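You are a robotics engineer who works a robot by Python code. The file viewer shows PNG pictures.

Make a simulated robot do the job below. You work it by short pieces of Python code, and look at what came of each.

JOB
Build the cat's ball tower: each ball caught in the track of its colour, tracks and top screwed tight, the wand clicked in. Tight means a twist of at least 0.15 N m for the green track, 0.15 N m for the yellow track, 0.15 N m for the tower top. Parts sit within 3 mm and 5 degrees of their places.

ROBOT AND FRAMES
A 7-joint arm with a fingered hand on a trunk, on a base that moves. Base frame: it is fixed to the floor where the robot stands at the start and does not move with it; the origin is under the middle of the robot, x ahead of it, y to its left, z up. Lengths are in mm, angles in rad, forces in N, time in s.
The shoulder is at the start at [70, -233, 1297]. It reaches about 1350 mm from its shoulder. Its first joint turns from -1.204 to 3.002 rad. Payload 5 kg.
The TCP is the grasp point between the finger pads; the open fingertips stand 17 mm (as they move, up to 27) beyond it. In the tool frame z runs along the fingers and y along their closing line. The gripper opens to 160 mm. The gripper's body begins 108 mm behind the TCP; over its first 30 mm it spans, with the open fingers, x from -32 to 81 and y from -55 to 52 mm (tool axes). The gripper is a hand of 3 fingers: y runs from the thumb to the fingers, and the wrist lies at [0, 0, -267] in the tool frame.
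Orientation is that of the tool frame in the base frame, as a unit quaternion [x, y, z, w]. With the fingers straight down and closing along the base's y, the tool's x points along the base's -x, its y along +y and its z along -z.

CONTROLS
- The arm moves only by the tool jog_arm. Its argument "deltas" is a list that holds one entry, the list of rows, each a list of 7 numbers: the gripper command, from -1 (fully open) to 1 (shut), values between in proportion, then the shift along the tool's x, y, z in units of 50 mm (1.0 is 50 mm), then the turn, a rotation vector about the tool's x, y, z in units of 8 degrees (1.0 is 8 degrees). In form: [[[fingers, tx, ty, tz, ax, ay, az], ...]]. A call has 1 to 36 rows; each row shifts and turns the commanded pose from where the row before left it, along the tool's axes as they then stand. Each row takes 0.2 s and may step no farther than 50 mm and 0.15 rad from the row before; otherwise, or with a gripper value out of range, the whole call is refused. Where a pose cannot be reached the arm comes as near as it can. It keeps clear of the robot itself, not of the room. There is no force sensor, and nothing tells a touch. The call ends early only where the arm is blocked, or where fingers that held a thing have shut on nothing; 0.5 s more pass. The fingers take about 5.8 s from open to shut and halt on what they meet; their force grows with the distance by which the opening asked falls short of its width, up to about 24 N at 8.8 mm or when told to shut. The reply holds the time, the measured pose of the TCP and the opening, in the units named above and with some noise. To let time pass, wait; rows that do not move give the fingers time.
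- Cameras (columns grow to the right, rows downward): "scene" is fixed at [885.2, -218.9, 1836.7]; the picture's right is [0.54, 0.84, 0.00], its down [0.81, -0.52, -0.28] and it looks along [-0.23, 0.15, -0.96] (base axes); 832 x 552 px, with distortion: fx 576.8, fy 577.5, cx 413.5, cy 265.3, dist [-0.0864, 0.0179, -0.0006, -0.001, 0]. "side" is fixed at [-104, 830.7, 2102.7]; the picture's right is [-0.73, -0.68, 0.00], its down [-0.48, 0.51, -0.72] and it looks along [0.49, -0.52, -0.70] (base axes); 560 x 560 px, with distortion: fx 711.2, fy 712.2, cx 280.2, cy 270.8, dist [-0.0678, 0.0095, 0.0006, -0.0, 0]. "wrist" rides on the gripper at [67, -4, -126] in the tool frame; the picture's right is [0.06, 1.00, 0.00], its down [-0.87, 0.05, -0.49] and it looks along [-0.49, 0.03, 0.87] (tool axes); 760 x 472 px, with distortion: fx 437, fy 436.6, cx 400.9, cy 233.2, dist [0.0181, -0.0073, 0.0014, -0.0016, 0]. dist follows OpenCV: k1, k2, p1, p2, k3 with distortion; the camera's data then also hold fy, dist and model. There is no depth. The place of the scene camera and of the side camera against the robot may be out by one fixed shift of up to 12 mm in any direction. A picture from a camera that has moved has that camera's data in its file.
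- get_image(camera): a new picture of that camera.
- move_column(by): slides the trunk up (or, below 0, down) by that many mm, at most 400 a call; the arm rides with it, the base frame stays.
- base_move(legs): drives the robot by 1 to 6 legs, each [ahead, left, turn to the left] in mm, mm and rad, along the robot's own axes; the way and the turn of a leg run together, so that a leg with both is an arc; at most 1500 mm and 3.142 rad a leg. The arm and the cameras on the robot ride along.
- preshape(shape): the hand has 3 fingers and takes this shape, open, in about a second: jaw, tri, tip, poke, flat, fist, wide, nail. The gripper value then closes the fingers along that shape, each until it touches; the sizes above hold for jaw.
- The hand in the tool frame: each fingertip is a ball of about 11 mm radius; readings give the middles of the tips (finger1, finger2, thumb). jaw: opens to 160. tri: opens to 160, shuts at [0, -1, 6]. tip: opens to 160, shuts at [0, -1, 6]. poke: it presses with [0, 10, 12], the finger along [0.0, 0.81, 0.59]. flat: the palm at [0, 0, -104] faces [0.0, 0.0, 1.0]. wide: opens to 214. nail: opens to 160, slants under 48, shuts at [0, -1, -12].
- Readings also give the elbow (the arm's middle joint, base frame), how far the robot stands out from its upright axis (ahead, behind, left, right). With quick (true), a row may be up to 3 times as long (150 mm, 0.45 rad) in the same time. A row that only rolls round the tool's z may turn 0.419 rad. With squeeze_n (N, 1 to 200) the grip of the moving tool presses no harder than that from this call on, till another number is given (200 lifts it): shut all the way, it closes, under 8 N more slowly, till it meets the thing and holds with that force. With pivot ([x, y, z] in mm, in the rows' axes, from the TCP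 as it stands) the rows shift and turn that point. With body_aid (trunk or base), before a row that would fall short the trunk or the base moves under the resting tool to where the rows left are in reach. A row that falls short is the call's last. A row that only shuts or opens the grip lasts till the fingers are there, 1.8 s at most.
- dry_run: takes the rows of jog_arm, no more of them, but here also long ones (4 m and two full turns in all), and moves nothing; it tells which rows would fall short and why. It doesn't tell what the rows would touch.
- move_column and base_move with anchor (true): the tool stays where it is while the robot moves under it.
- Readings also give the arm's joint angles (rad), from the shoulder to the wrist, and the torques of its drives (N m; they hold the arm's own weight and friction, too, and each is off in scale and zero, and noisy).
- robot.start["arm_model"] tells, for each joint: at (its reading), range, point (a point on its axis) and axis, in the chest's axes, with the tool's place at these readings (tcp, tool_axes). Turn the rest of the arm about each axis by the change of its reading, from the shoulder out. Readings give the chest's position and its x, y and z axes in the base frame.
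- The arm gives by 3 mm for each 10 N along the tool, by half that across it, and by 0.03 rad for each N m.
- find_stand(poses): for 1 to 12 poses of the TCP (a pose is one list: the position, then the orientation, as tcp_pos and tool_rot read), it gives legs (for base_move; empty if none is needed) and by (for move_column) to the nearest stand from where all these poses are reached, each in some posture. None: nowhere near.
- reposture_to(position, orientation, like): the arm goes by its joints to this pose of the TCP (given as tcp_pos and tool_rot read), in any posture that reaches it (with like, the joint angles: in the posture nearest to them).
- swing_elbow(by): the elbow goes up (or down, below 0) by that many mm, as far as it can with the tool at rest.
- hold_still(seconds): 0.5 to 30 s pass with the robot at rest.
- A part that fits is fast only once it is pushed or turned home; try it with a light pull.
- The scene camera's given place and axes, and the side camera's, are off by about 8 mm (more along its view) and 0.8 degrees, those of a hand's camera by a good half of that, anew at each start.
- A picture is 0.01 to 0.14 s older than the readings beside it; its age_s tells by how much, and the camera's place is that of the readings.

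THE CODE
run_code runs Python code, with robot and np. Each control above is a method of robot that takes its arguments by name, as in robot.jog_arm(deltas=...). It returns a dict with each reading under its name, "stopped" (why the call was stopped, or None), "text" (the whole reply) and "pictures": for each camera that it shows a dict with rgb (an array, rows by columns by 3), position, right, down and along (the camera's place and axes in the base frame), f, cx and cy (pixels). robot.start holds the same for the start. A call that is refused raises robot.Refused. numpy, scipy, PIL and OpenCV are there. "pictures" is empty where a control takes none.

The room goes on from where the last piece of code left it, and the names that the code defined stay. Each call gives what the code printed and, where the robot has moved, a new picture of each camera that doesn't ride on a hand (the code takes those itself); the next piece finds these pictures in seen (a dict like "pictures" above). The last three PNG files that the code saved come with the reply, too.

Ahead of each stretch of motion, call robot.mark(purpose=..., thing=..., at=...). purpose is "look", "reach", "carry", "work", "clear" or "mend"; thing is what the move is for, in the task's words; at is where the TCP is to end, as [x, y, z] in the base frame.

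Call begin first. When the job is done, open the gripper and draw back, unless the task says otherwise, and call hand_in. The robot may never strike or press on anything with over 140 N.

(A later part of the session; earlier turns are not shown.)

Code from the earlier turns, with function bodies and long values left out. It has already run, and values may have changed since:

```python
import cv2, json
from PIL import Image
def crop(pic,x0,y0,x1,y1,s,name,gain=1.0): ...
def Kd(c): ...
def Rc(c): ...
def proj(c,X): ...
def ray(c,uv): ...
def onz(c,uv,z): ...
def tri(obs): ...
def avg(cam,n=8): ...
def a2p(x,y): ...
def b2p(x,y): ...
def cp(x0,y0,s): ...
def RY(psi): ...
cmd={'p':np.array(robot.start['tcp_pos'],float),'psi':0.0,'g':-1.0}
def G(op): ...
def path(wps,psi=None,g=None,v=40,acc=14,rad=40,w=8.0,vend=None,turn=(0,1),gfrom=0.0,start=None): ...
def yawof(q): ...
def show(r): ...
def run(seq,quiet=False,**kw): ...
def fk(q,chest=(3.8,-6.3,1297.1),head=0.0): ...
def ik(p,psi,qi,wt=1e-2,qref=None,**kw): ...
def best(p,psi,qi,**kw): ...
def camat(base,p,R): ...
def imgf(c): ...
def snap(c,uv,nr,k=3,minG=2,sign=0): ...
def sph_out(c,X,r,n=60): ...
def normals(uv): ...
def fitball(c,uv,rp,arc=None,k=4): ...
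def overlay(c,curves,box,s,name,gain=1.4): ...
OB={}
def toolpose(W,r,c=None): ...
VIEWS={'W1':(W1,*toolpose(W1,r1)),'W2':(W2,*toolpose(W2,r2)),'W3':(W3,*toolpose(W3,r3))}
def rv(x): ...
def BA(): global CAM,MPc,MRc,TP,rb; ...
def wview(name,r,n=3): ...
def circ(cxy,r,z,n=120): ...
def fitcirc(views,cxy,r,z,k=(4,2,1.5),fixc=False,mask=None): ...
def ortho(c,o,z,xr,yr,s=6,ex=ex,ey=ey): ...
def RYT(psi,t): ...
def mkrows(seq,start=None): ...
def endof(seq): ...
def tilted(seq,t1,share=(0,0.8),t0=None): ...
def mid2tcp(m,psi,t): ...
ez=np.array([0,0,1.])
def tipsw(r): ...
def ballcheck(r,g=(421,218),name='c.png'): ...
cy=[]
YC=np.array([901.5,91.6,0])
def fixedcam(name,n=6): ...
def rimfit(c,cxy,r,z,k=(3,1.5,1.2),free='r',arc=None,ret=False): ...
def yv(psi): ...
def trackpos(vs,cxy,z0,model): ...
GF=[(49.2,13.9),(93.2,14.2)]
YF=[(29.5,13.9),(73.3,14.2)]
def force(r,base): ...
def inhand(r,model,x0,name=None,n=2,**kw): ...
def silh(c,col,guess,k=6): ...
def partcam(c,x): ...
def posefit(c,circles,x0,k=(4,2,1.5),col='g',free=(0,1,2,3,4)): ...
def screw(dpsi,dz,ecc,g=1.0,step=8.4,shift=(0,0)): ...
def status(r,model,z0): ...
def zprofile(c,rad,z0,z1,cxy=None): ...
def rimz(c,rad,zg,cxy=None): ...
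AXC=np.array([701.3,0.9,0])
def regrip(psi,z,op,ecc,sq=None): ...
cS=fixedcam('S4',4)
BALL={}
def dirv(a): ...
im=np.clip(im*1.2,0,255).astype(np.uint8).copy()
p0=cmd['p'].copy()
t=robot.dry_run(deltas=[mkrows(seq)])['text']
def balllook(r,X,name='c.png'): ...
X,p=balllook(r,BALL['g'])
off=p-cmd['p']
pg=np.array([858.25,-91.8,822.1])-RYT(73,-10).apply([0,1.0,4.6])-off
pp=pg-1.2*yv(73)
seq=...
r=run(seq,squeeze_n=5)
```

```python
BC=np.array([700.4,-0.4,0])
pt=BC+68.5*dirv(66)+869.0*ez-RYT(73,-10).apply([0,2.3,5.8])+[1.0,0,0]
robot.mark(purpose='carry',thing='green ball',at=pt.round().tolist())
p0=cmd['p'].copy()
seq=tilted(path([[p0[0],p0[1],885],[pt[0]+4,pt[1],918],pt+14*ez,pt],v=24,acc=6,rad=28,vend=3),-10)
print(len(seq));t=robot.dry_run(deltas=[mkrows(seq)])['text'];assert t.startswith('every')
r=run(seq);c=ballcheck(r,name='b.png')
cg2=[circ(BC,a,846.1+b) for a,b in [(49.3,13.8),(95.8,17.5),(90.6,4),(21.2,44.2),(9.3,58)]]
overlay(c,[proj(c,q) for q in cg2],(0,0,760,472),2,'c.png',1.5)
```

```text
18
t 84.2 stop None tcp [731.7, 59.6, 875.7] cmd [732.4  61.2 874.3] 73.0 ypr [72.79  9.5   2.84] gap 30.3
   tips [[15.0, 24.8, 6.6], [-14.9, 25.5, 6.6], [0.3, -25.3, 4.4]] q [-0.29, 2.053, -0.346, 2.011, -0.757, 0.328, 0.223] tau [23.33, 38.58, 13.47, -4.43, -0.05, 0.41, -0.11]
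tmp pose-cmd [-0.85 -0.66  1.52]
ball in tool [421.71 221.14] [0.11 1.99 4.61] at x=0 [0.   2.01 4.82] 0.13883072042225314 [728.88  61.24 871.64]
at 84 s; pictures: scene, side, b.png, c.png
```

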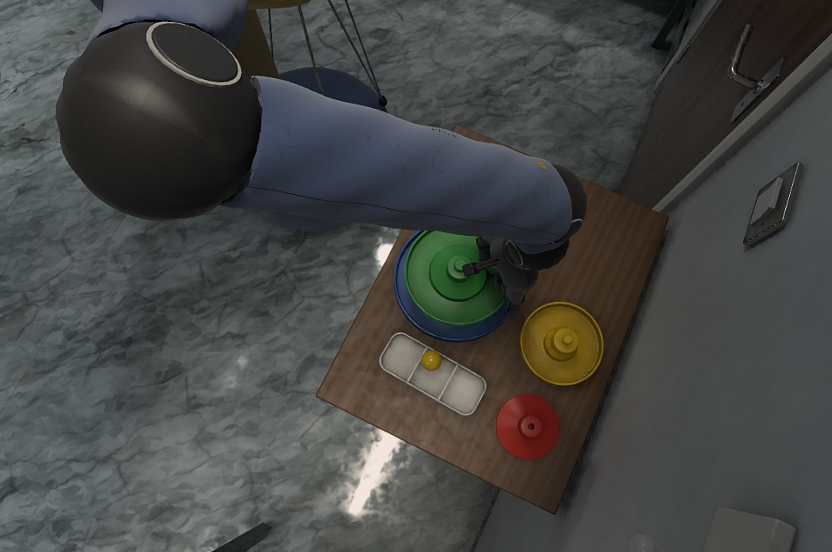

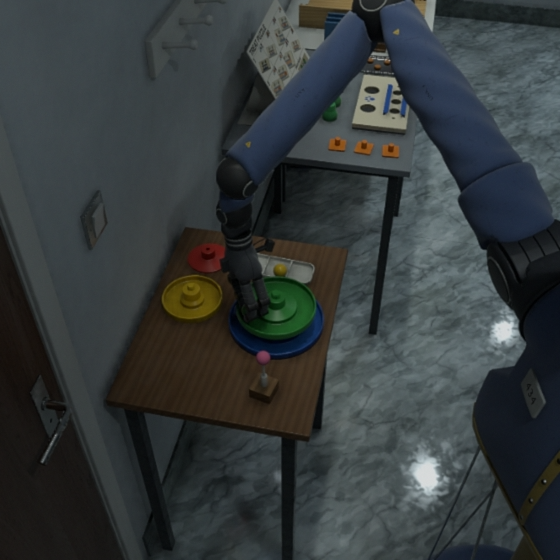

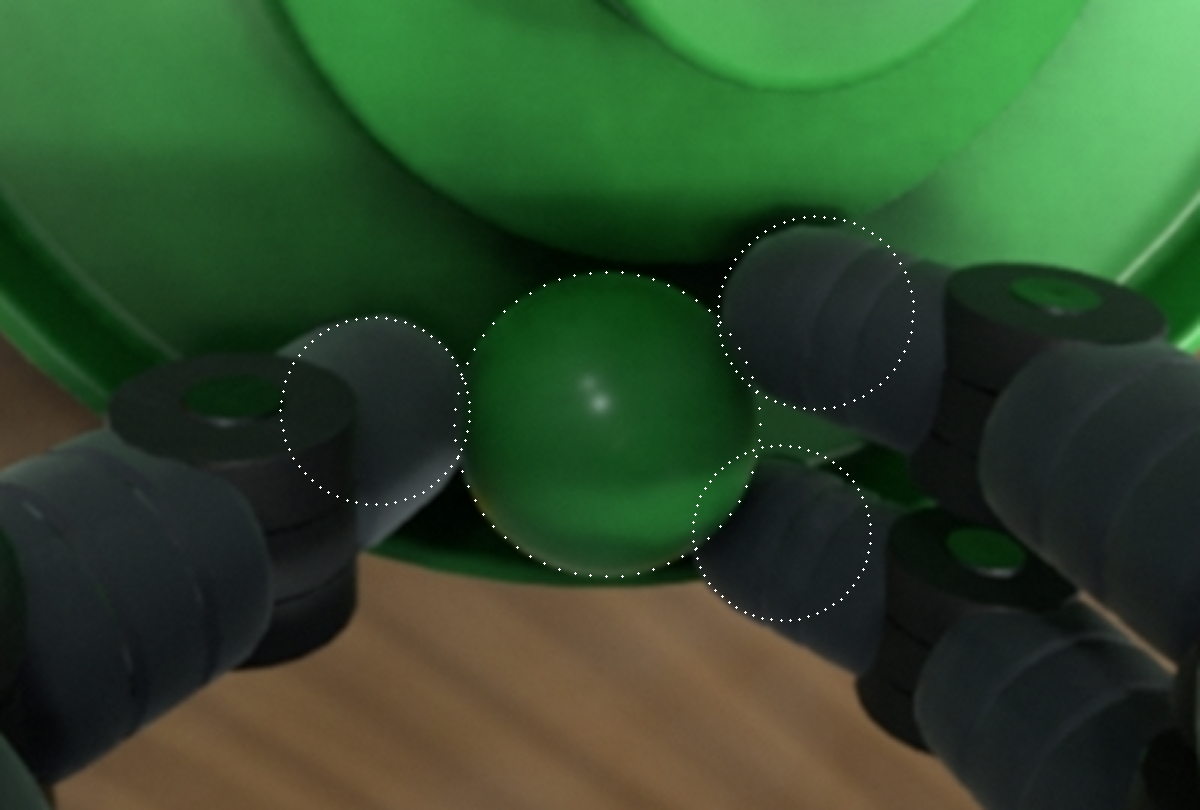

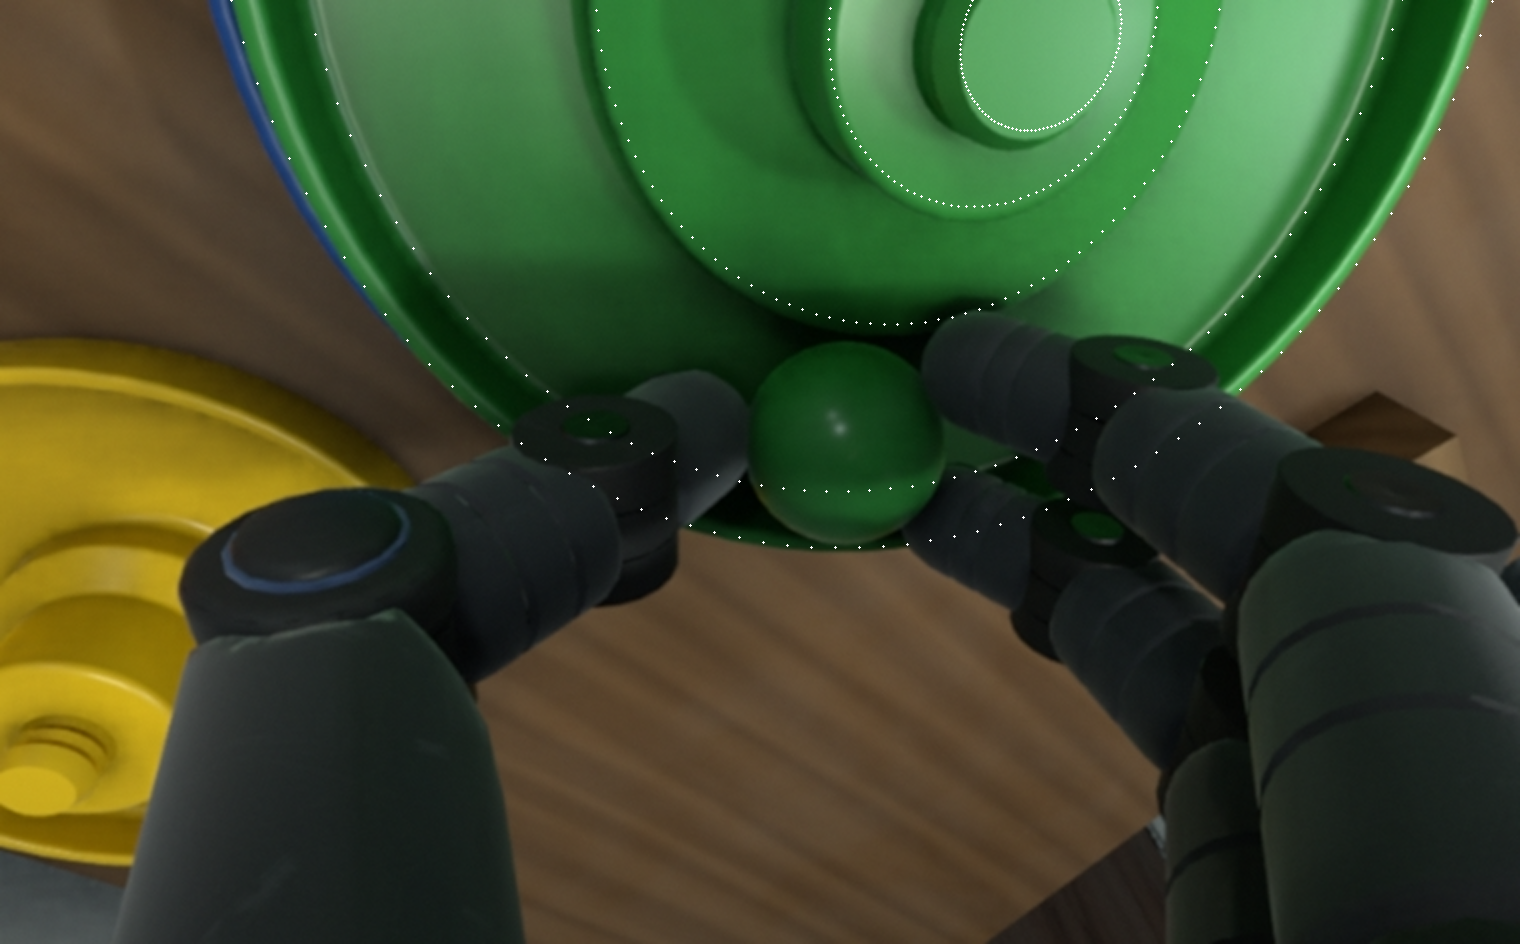

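```python
p0=cmd['p']+[0.3,0.6,-1.6]
r=run([(p0,73,G(22),-10),(p0,73,G(22),-10),(p0,73,G(40),-10)])
robot.mark(purpose='reach',thing='yellow track',at=[902,92,840])
py=YC-RY(150).apply([-0.7,-0.8,0])+[1.0,0.3,0]
seq=tilted(path([[p0[0],p0[1],935],py+918*ez,py+884*ez],psi=150,g=G(60),v=28,acc=8,rad=28,w=7.6,turn=(0.15,0.95),gfrom=0.12),0,(0.15,0.7))
print(len(seq));t=robot.dry_run(deltas=[mkrows(seq)])['text'];assert t.startswith('every')
r=run(seq)
c=wview('W12',r)
print(rimfit(c,YC,29.5,813.8),rimfit(c,YC,75.6,817.6,k=(3,1.5)),rimfit(c,YC,7.3,858))
overlay(c,[proj(c,q) for q in cy],(0,0,760,472),2,'c.png',1.3)
fixedcam('S5');fixedcam('D5');print(trackpos(['S5','D5'],BC,846,GF+[(9.2,58.5),(21.2,44.2)]))
```

```text
t 85.8 stop None tcp [732.3, 61.1, 873.7] cmd [732.7  61.8 872.7] 73 ypr [72.8   9.43  2.74] gap 39.5
   tips [[15.9, 29.6, 5.5], [-14.5, 29.1, 5.4], [0.1, -30.5, 4.6]] q [-0.298, 2.049, -0.339, 2.007, -0.757, 0.328, 0.223] tau [23.42, 38.11, 13.7, -4.4, 0.66, 0.19, -0.16]
16
t 90.2 stop None tcp [902.5, 90.7, 885.0] cmd [902.7  90.9 884. ] 150.0 ypr [149.98  -0.22  -0.06] gap 59.4
   tips [[14.5, 40.1, 5.3], [-15.4, 39.8, 6.3], [0.1, -41.9, 5.1]] q [-0.616, 2.283, -0.298, 1.712, -0.483, 0.428, -1.08] tau [35.03, 29.99, 9.88, -8.26, -1.11, 0.15, -0.33]
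W12 pose-cmd [-0.66  0.14  0.61]
(array([901.6 ,  92.36,  29.5 ]), 0.35, 57) (array([901.31,  93.86,  75.23]), 0.16, 48) (array([901.1 ,  93.34,   7.38]), 0.21, 94)
[[699.75   0.15 847.55  49.71   0.17]
 [700.49  -0.4  846.83  93.     0.22]
 [700.23  -0.27 846.12   8.89   0.14]
 [699.88  -0.04 846.79  20.81   0.14]]
at 90 s; pictures: scene, side, c.png
```

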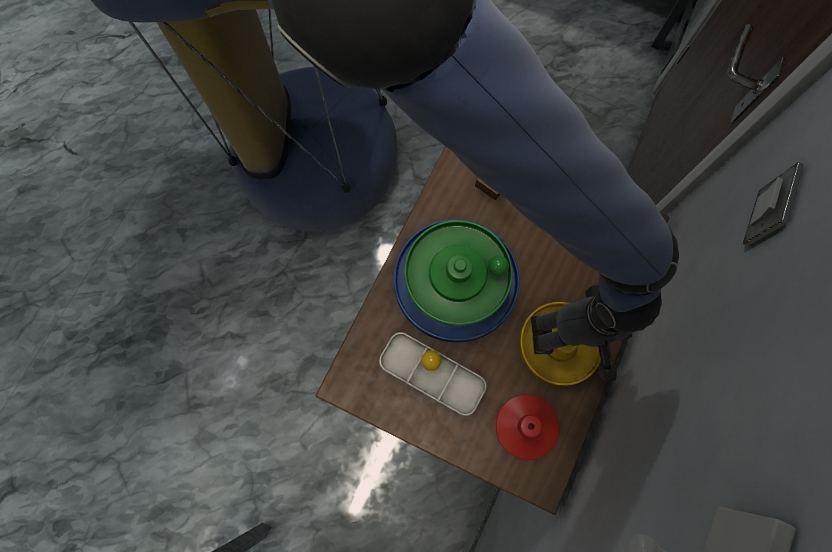

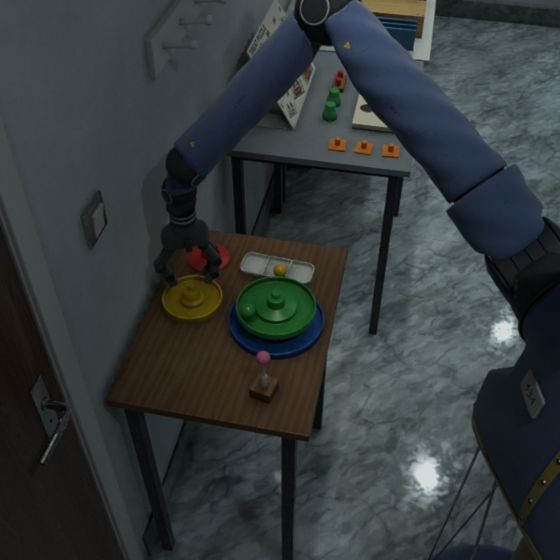

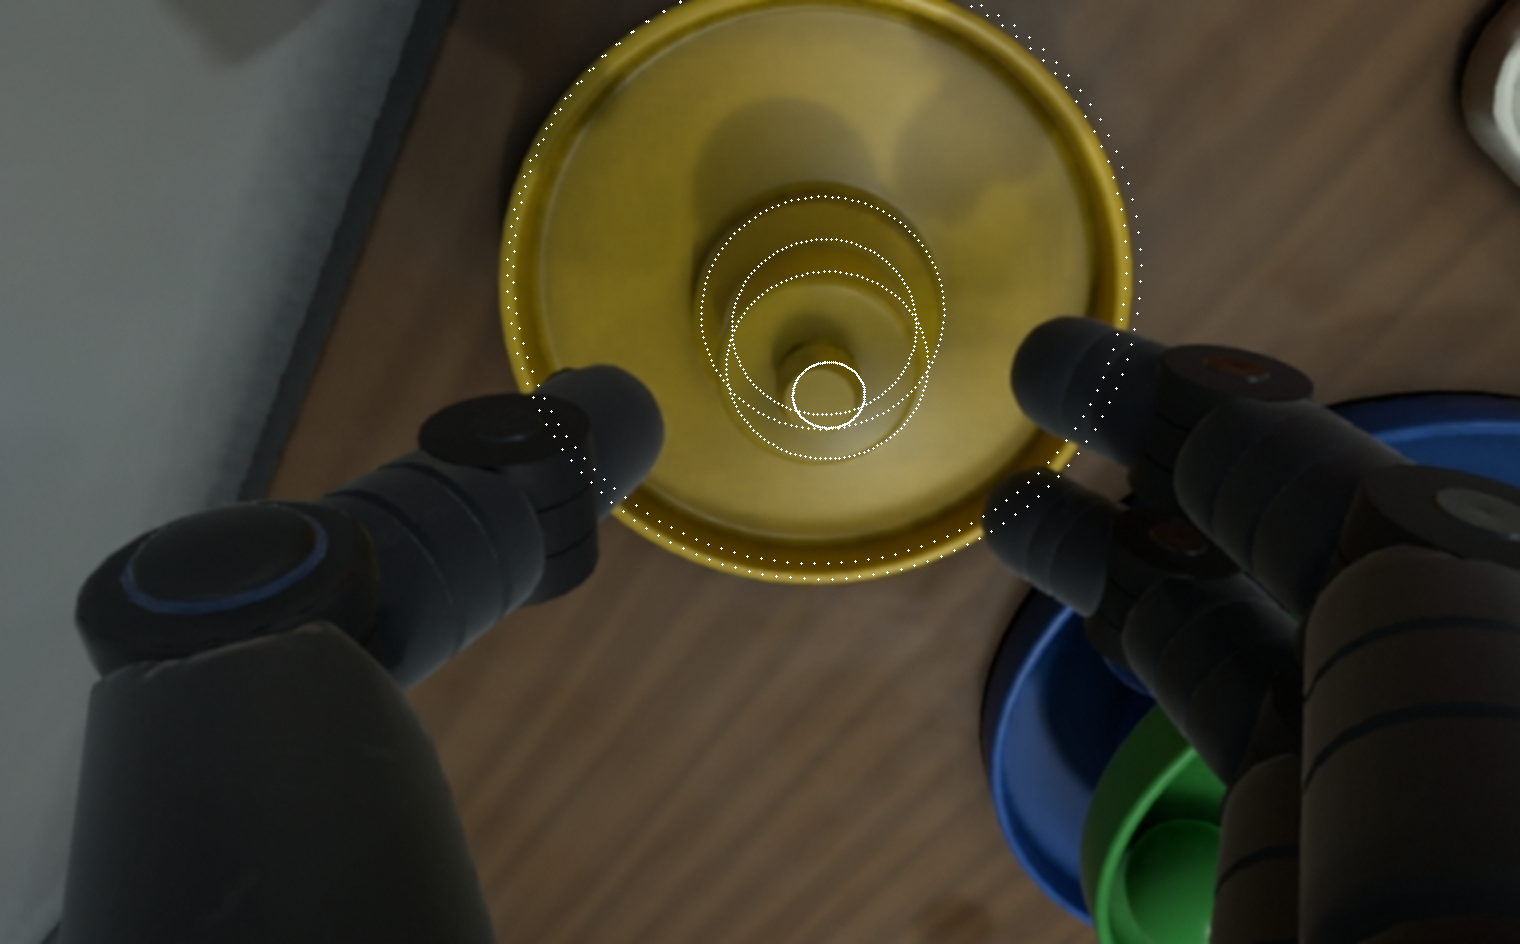

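```python
p=cmd['p']+[-0.3,1.6,0];p[2]=839
r=run(path([p],g=G(52),v=12,acc=6,vend=3)+[(p,150,1.0)],squeeze_n=15)
YM=[(75.8,17.5),(29.4,13.8),(7.3,58)]
xy=inhand(r,YM,[-0.7,-0.8,40,0,0],'b.png',col='y',free=(0,1,2))
assert 33<r['finger_gap']<40 and not r['stopped']
robot.mark(purpose='carry',thing='yellow track',at=[700,0,938])
pt=AXC+[0.2,0.3,0]-RY(250).apply([xy[0]+0.4,xy[1],0])
seq=path([[p[0],p[1],958],pt+968*ez,pt+950*ez],psi=250,v=24,acc=6,rad=34,w=7.5,turn=(0.25,0.95),vend=3)
print(len(seq));t=robot.dry_run(deltas=[mkrows(seq)])['text'];assert t.startswith('every'),t
r=run(seq);tb=np.array(r['joint torques']);print(r["joints allow a turn about the tool's z of"])
xy=inhand(r,YM,xy,'c.png',col='y')
fixedcam('S3');fixedcam('D3');print(trackpos(['S0','D0'],YC,800,YF+[(75,17.7)]));print(trackpos(['S3','D3'],BC,910,YF+[(75,17.7)]))
```

```text
t 93.2 stop None tcp [901.6, 91.2, 838.9] cmd [902.4  92.5 839. ] 150 ypr [149.98  -0.19  -0.17] gap 35.8
   tips [[15.4, 27.0, 6.1], [-15.4, 27.7, 5.7], [0.5, -29.7, 3.6]] q [-0.709, 2.255, -0.253, 1.688, -0.457, 0.386, -1.073] tau [36.72, 30.77, 6.78, -8.87, -0.1, 0.29, 0.05]
   in hand [-1.08  0.94 41.9   0.    0.  ] 0.78 world [900.16  91.58 797.19] pose-cmd [-1.   -0.57  0.09]
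24
t 98.3 stop None tcp [699.7, 1.7, 949.0] cmd [700.8   2.2 950. ] 250.0 ypr [-109.79    0.12   -0.23] gap 35.7
   tips [[15.4, 27.0, 6.1], [-15.4, 27.7, 5.7], [-0.4, -28.5, 5.2]] q [-0.155, 2.337, -0.604, 2.232, -0.538, 0.211, -2.78] tau [19.68, 34.9, 10.3, -6.53, 0.01, 0.1, -0.02]
[5.76, -0.175]
   in hand [-0.89  1.36 40.46  0.79  1.39] 0.38 world [700.18   0.13 908.22] pose-cmd [-1.55 -0.63 -1.32]
[[901.65  91.99 800.98  29.85   0.14]
 [903.22  91.91 800.01  73.55   0.24]
 [901.55  91.63 800.82  74.96   0.14]]
[[698.82   1.73 907.51  30.99   0.18]
 [700.73  -0.32 914.23  74.22   0.2 ]
 [700.16  -0.41 911.67  74.71   0.15]]
at 98 s; pictures: scene, side, b.png, c.png
```

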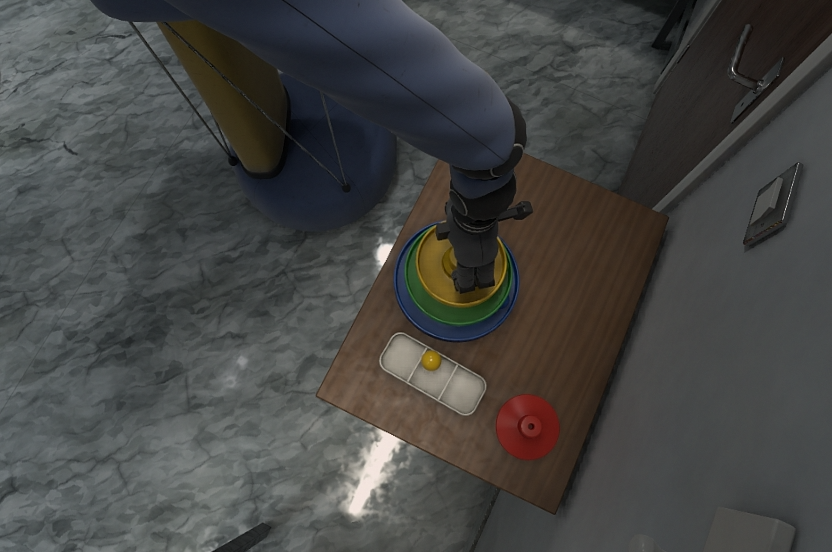

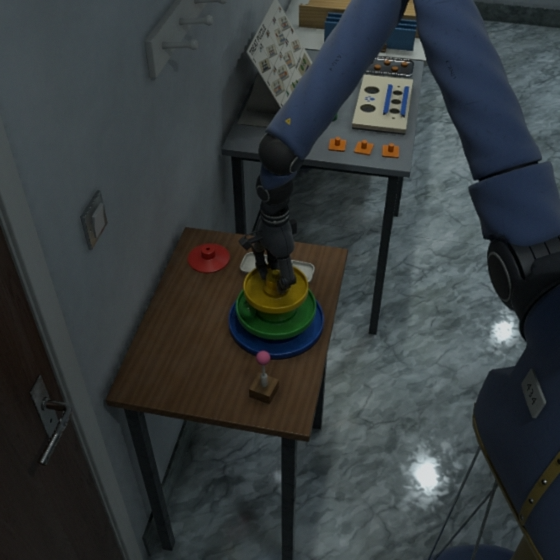

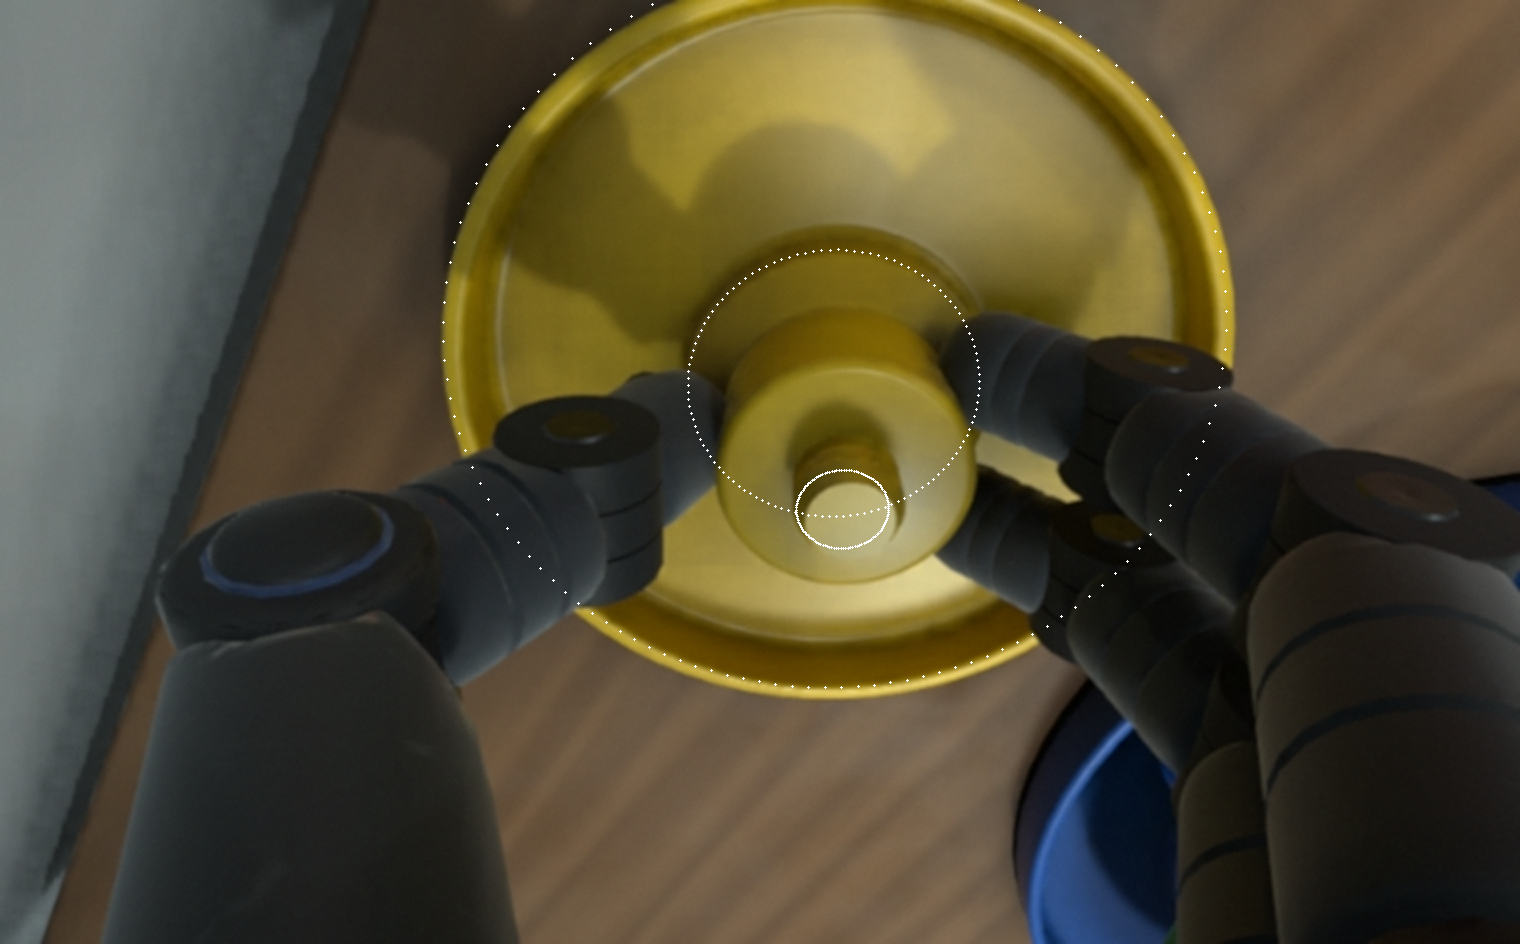

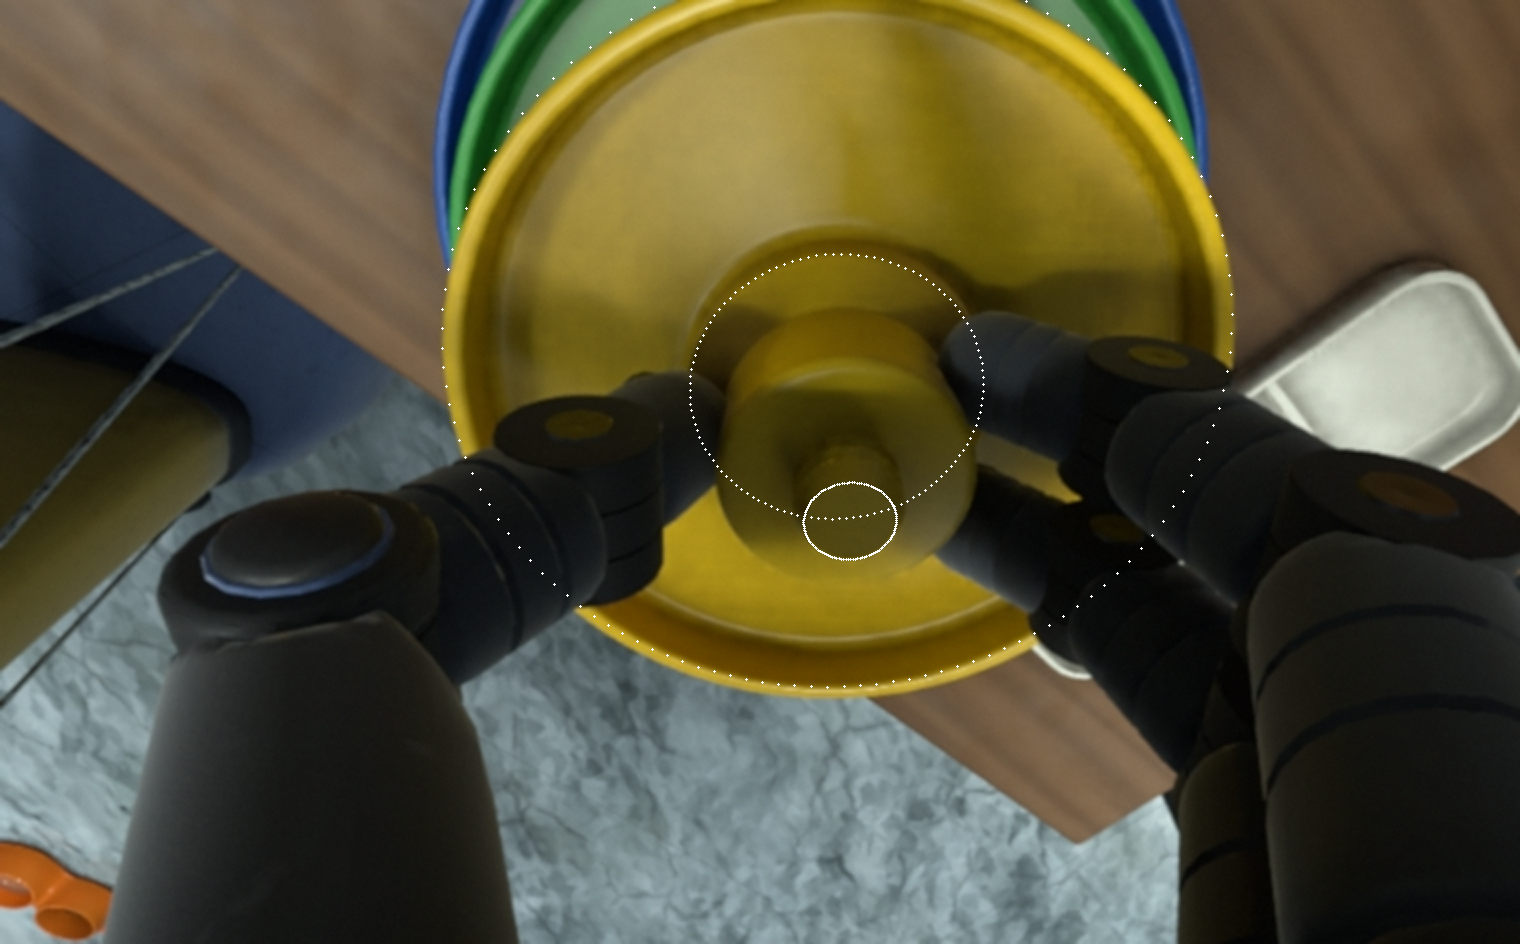

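```python
YF=[(75,17.7)];zy0=rimz(CAM['D0'],76,800,YC);print('z',rimz(CAM['D3'],76,911)-zy0+800)
p0=cmd['p'].copy()
r=run([(p0-z*ez,250,1.0) for z in (2,4.5,7,9.5,11.5,13,14)]);status(r,YF,899);z=rimz(CAM['D3'],76,899)-zy0+800;print('z',z)
inhand(r,YM,xy,'c.png',col='y')
if r['tcp_pos'][2]<939.5 and not r['stopped']:
    robot.mark(purpose='work',thing='yellow track',at=[700,0,931])
    r=run(screw(160,2.0,(-1.1,1.4)));status(r,YF,897);print('z',rimz(CAM['D3'],76,897)-zy0+800)
```

```text
z 911.5
t 99.9 stop None tcp [699.8, 1.1, 935.3] cmd [700.8   2.2 936. ] 250 ypr [-109.79    0.22   -0.29] gap 35.4
   tips [[15.4, 27.0, 6.1], [-15.4, 27.7, 5.7], [-0.4, -28.5, 5.2]] q [-0.175, 2.318, -0.599, 2.229, -0.538, 0.19, -2.782] tau [20.14, 33.9, 7.45, -6.4, -0.35, -0.33, 0.2]
   F [-1.32  1.14  3.48  0.22]
   part [699.72   0.2  898.85  74.75   0.11] scene [699.78   0.08  74.66] blue [700.84  -1.08] [700.71  -0.39]
z 898.0
   in hand [-0.79  1.22 40.38  0.48  1.68] 0.38 world [700.29   0.14 895.24] pose-cmd [-1.32 -0.71 -0.38]
t 104.3 stop None tcp [702.4, -1.1, 934.3] cmd [703.2  -0.4 934. ] 90.0 ypr [89.68 -0.08  0.4 ] gap 34.9
   tips [[15.4, 27.0, 6.1], [-15.4, 27.7, 5.7], [-0.4, -28.5, 5.2]] q [0.019, 2.143, -0.586, 2.218, -0.798, 0.154, -0.04] tau [14.58, 40.17, 9.64, -5.03, -1.91, 0.03, -0.2]
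   F [ 0.73  5.7  -3.65 -0.2 ]
   part [699.78   0.05 896.77  74.65   0.13] scene [699.78   0.02  74.66] blue [700.86  -1.2 ] [700.79  -0.37]
z 896.5
at 104 s; pictures: scene, side, c.png
```

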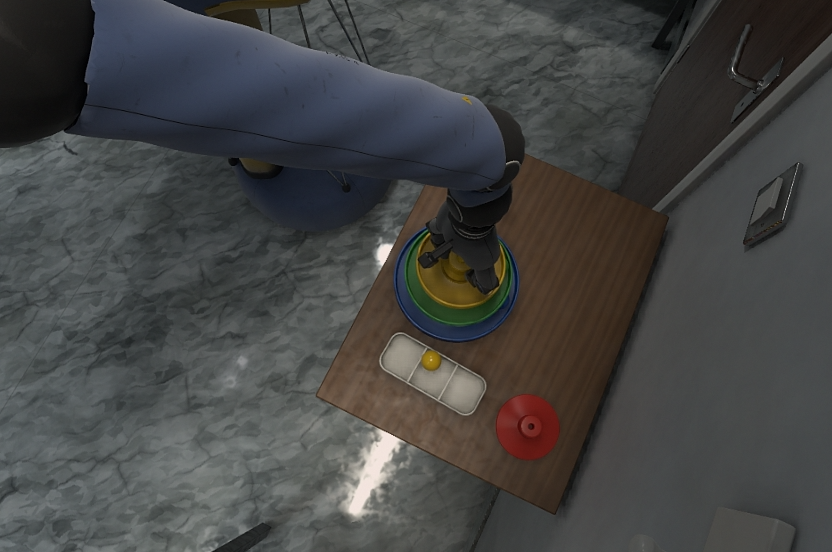

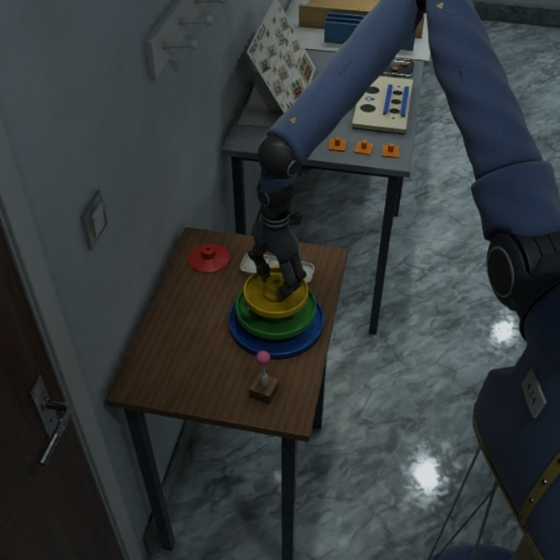

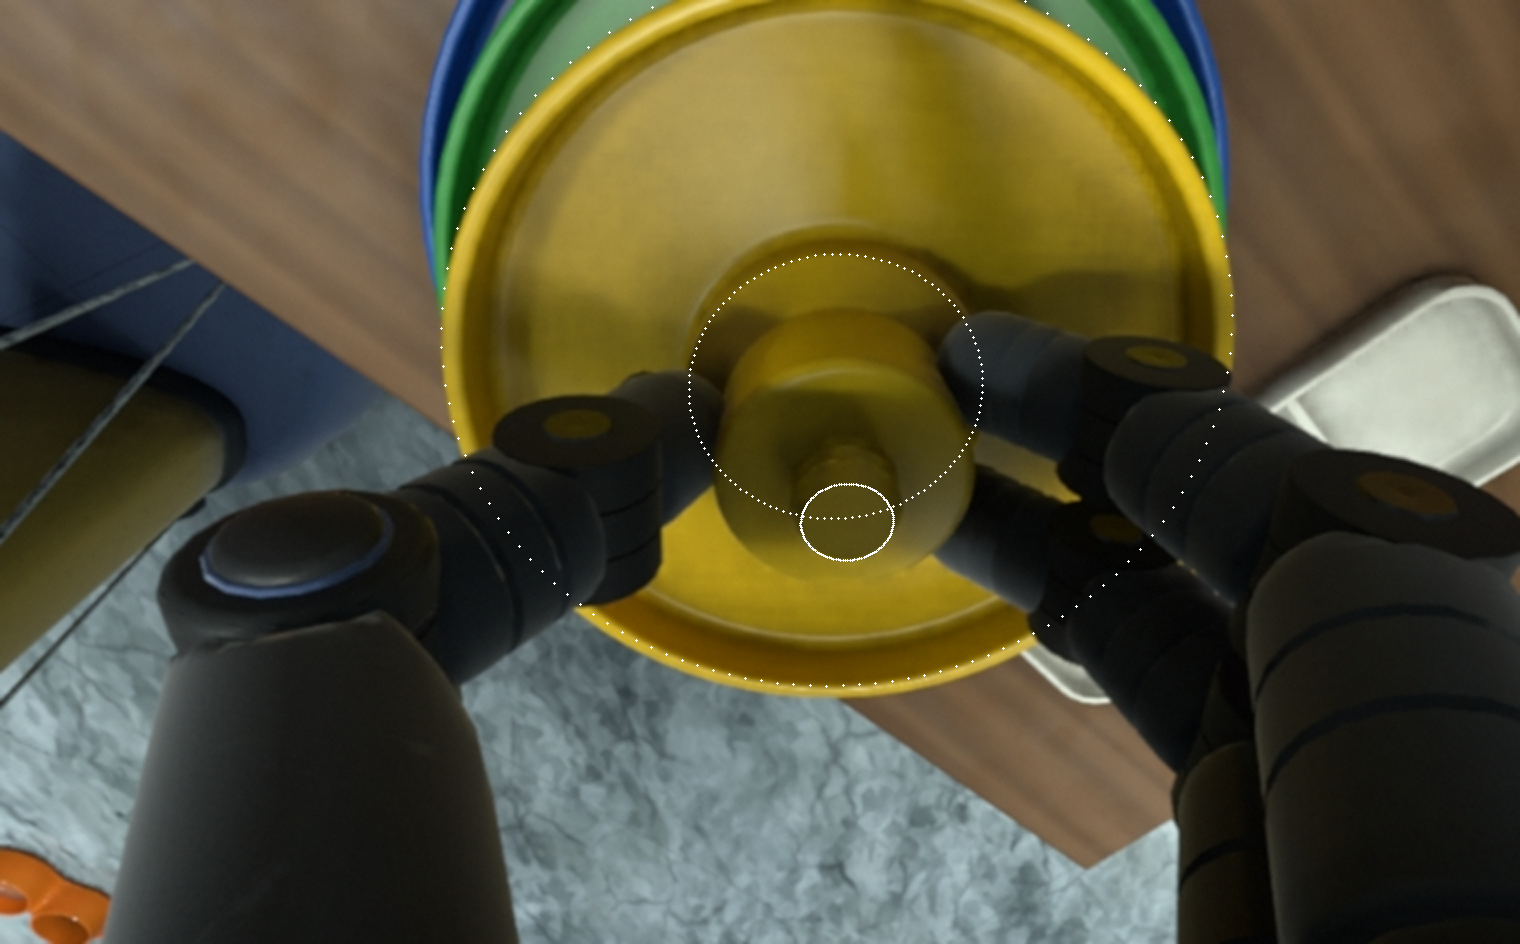

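```python
seq=screw(25,0.5,(-0.3,1.4),shift=(0,1.0));sv=dict(cmd);cmd.update(endof(seq));seq+=screw(141,2.0,(-0.3,1.4));cmd.update(sv)
r=run(seq);status(r,YF,895);print('z',rimz(CAM['D3'],76,895)-zy0+800)
assert not r['stopped'] and r['joint torques'][6]<0.25
AXC=cmd['p']+RY(cmd['psi']).apply([-0.3,1.4,0]);AXC[2]=0;print(AXC)
r=regrip(215,933.0,52,(-0.3,0.0));print(force(r,tb))
inhand(r,YM,xy,'c.png',col='y')
assert not r['stopped'] and 33<r['finger_gap']<40
r=run(screw(185,2.6,(-0.3,0.0)));status(r,YF,893);print('z',rimz(CAM['D3'],76,893)-zy0+800)
```

```text
t 108.6 stop None tcp [698.9, 1.3, 933.1] cmd [700.4   0.8 931.5] -76.0 ypr [-76.1   -0.11  -0.23] gap 34.9
   tips [[15.4, 27.0, 6.1], [-15.4, 27.7, 5.7], [-0.4, -28.5, 5.2]] q [0.19, 1.998, -0.592, 2.215, -1.03, 0.112, 2.833] tau [14.23, 38.38, 13.86, -4.59, -0.54, -0.16, -0.19]
   F [ 0.17  1.58 -3.48 -0.2 ]
   part [699.8   -0.01 894.9   74.59   0.12] scene [699.77   0.08  74.71] blue [700.92  -1.17] [700.83  -0.47]
z 894.5
[701.79   0.85   0.  ]
t 112.4 stop None tcp [701.8, -0.7, 933.4] cmd [702.   1. 933.] 215.0 ypr [-144.62    0.11   -0.03] gap 51.9
   tips [[14.9, 35.7, 6.0], [-15.0, 36.3, 6.2], [0.2, -38.6, 5.1]] q [-0.131, 2.269, -0.586, 2.222, -0.611, 0.185, -2.192] tau [17.65, 34.27, 10.66, -5.67, -0.14, 0.33, 0.04]
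t 114.1 stop None tcp [700.2, 1.1, 933.3] cmd [702.   1. 933.] 215 ypr [-144.72    0.18   -0.18] gap 35.5
   tips [[15.6, 25.7, 5.9], [-15.4, 26.7, 5.7], [0.4, -30.4, 5.1]] q [-0.133, 2.267, -0.585, 2.222, -0.611, 0.183, -2.189] tau [18.19, 34.89, 9.11, -6.23, -0.95, -0.14, 0.05]
[-0.57  2.54  1.31  0.06]
   in hand [-1.63  0.73 39.66  0.27  0.1 ] 0.36 world [699.23   0.05 893.36] pose-cmd [-1.79  0.64  0.01]
t 119.1 stop None tcp [702.0, -0.6, 930.9] cmd [701.5   0.7 930.4] 30.0 ypr [30.49  0.08 -0.14] gap 35.8
   tips [[15.6, 25.7, 5.9], [-15.4, 26.7, 5.7], [0.4, -30.4, 5.1]] q [0.082, 2.073, -0.576, 2.213, -0.909, 0.138, 0.984] tau [16.38, 38.32, 15.7, -5.32, 0.63, -0.2, 0.16]
   F [-0.23 -1.89 -4.89  0.15]
   part [699.8    0.07 893.1   74.73   0.13] scene [699.79   0.05  74.73] blue [700.97  -1.22] [700.68  -0.43]
z 892.5
at 119 s; pictures: scene, side, c.png
```

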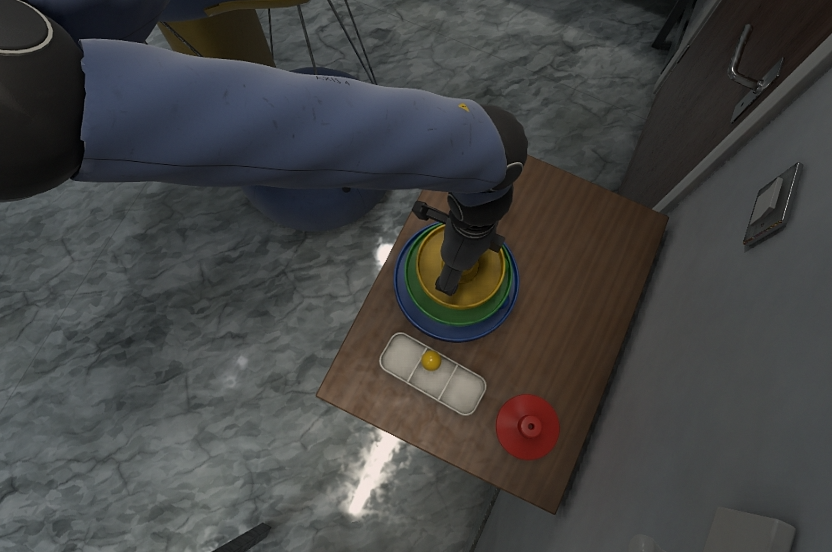

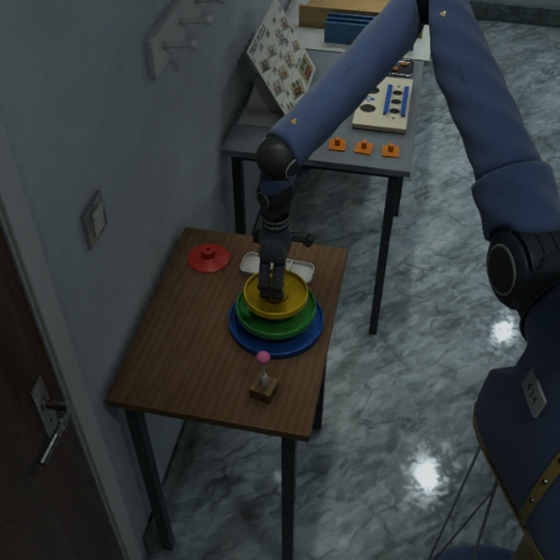

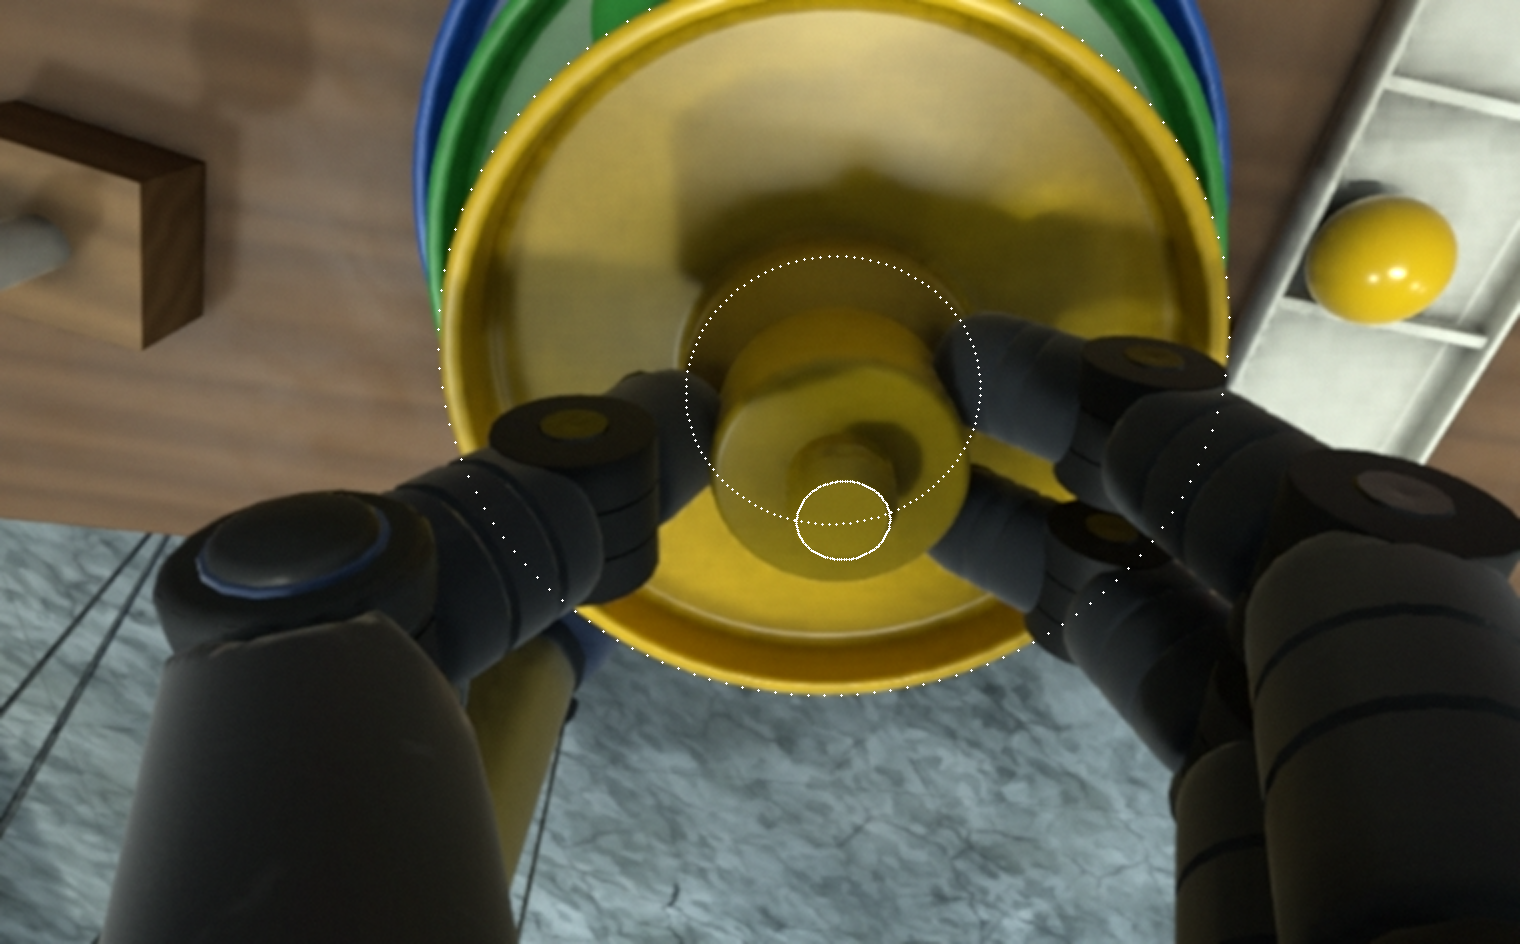

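```python
def tighten(ecc,steps,model,x0,col,lim=0.3):
    for d in steps:
        r=run(screw(d,d/70,ecc,step=7));lag=(yawof(r['tool_rot'])[0]-cmd['psi']+180)%360-180
        print('   F',force(r,tb),'lag',round(lag,2),'finger skew',round(r['fingertips'][1][1]-r['fingertips'][0][1],1))
        if r['stopped'] or r['joint torques'][6]>lim: break
    return r
r=tighten((-0.3,0.3),[28,14,14,14],YM,xy,'y')
status(r,YF,893);print('z',rimz(CAM['D3'],76,893)-zy0+800);inhand(r,YM,xy,'c.png',col='y')
```

```text
t 120.2 stop None tcp [701.6, -0.2, 930.4] cmd [701.3   0.8 930. ] 2.0 ypr [ 2.64  0.23 -0.12] gap 36.1
   tips [[15.6, 25.7, 5.9], [-15.4, 26.7, 5.7], [0.4, -30.4, 5.1]] q [0.108, 2.049, -0.578, 2.211, -0.942, 0.131, 1.463] tau [15.2, 37.71, 14.98, -4.66, 0.95, -0.35, 0.13]
   F [-0.64 -2.55 -1.92  0.12] lag 0.64 finger skew 1.0
t 120.9 stop None tcp [698.4, 0.0, 930.3] cmd [701.3   0.9 929.8] -12.0 ypr [-10.91   0.01  -0.11] gap 35.8
   tips [[14.8, 25.4, 4.9], [-14.6, 28.1, 5.8], [-0.1, -30.3, 4.3]] q [0.129, 2.037, -0.585, 2.213, -0.958, 0.122, 1.7] tau [14.7, 40.74, 12.98, -8.41, -0.28, -1.33, 0.2]
   F [-4.66  1.39 -2.14  0.2 ] lag 1.09 finger skew 2.7
t 121.7 stop None tcp [699.8, 1.7, 931.0] cmd [701.2   1.  929.6] -26.0 ypr [-25.07   0.06   0.25] gap 35.6
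   tips [[14.7, 23.0, 4.7], [-14.6, 30.0, 5.9], [-0.4, -27.7, 4.3]] q [0.143, 2.032, -0.59, 2.213, -0.963, 0.122, 1.943] tau [13.01, 40.52, 11.75, -6.86, -1.74, -1.28, 0.43]
   F [-3.55  5.06 -1.71  0.42] lag 0.93 finger skew 7.0
   F [-3.55  5.06 -1.71  0.42]
   part [703.72   2.26 894.93  74.47   0.21] scene [701.7   -1.46  75.53] blue [703.73  -0.36] [705.74  -0.82]
z 896.0
   in hand [-4.56  1.67 41.65  0.74 -1.96] 0.38 world [704.11   0.83 888.45] pose-cmd [-1.94  0.11  0.51]
at 122 s; pictures: scene, side, c.png
```

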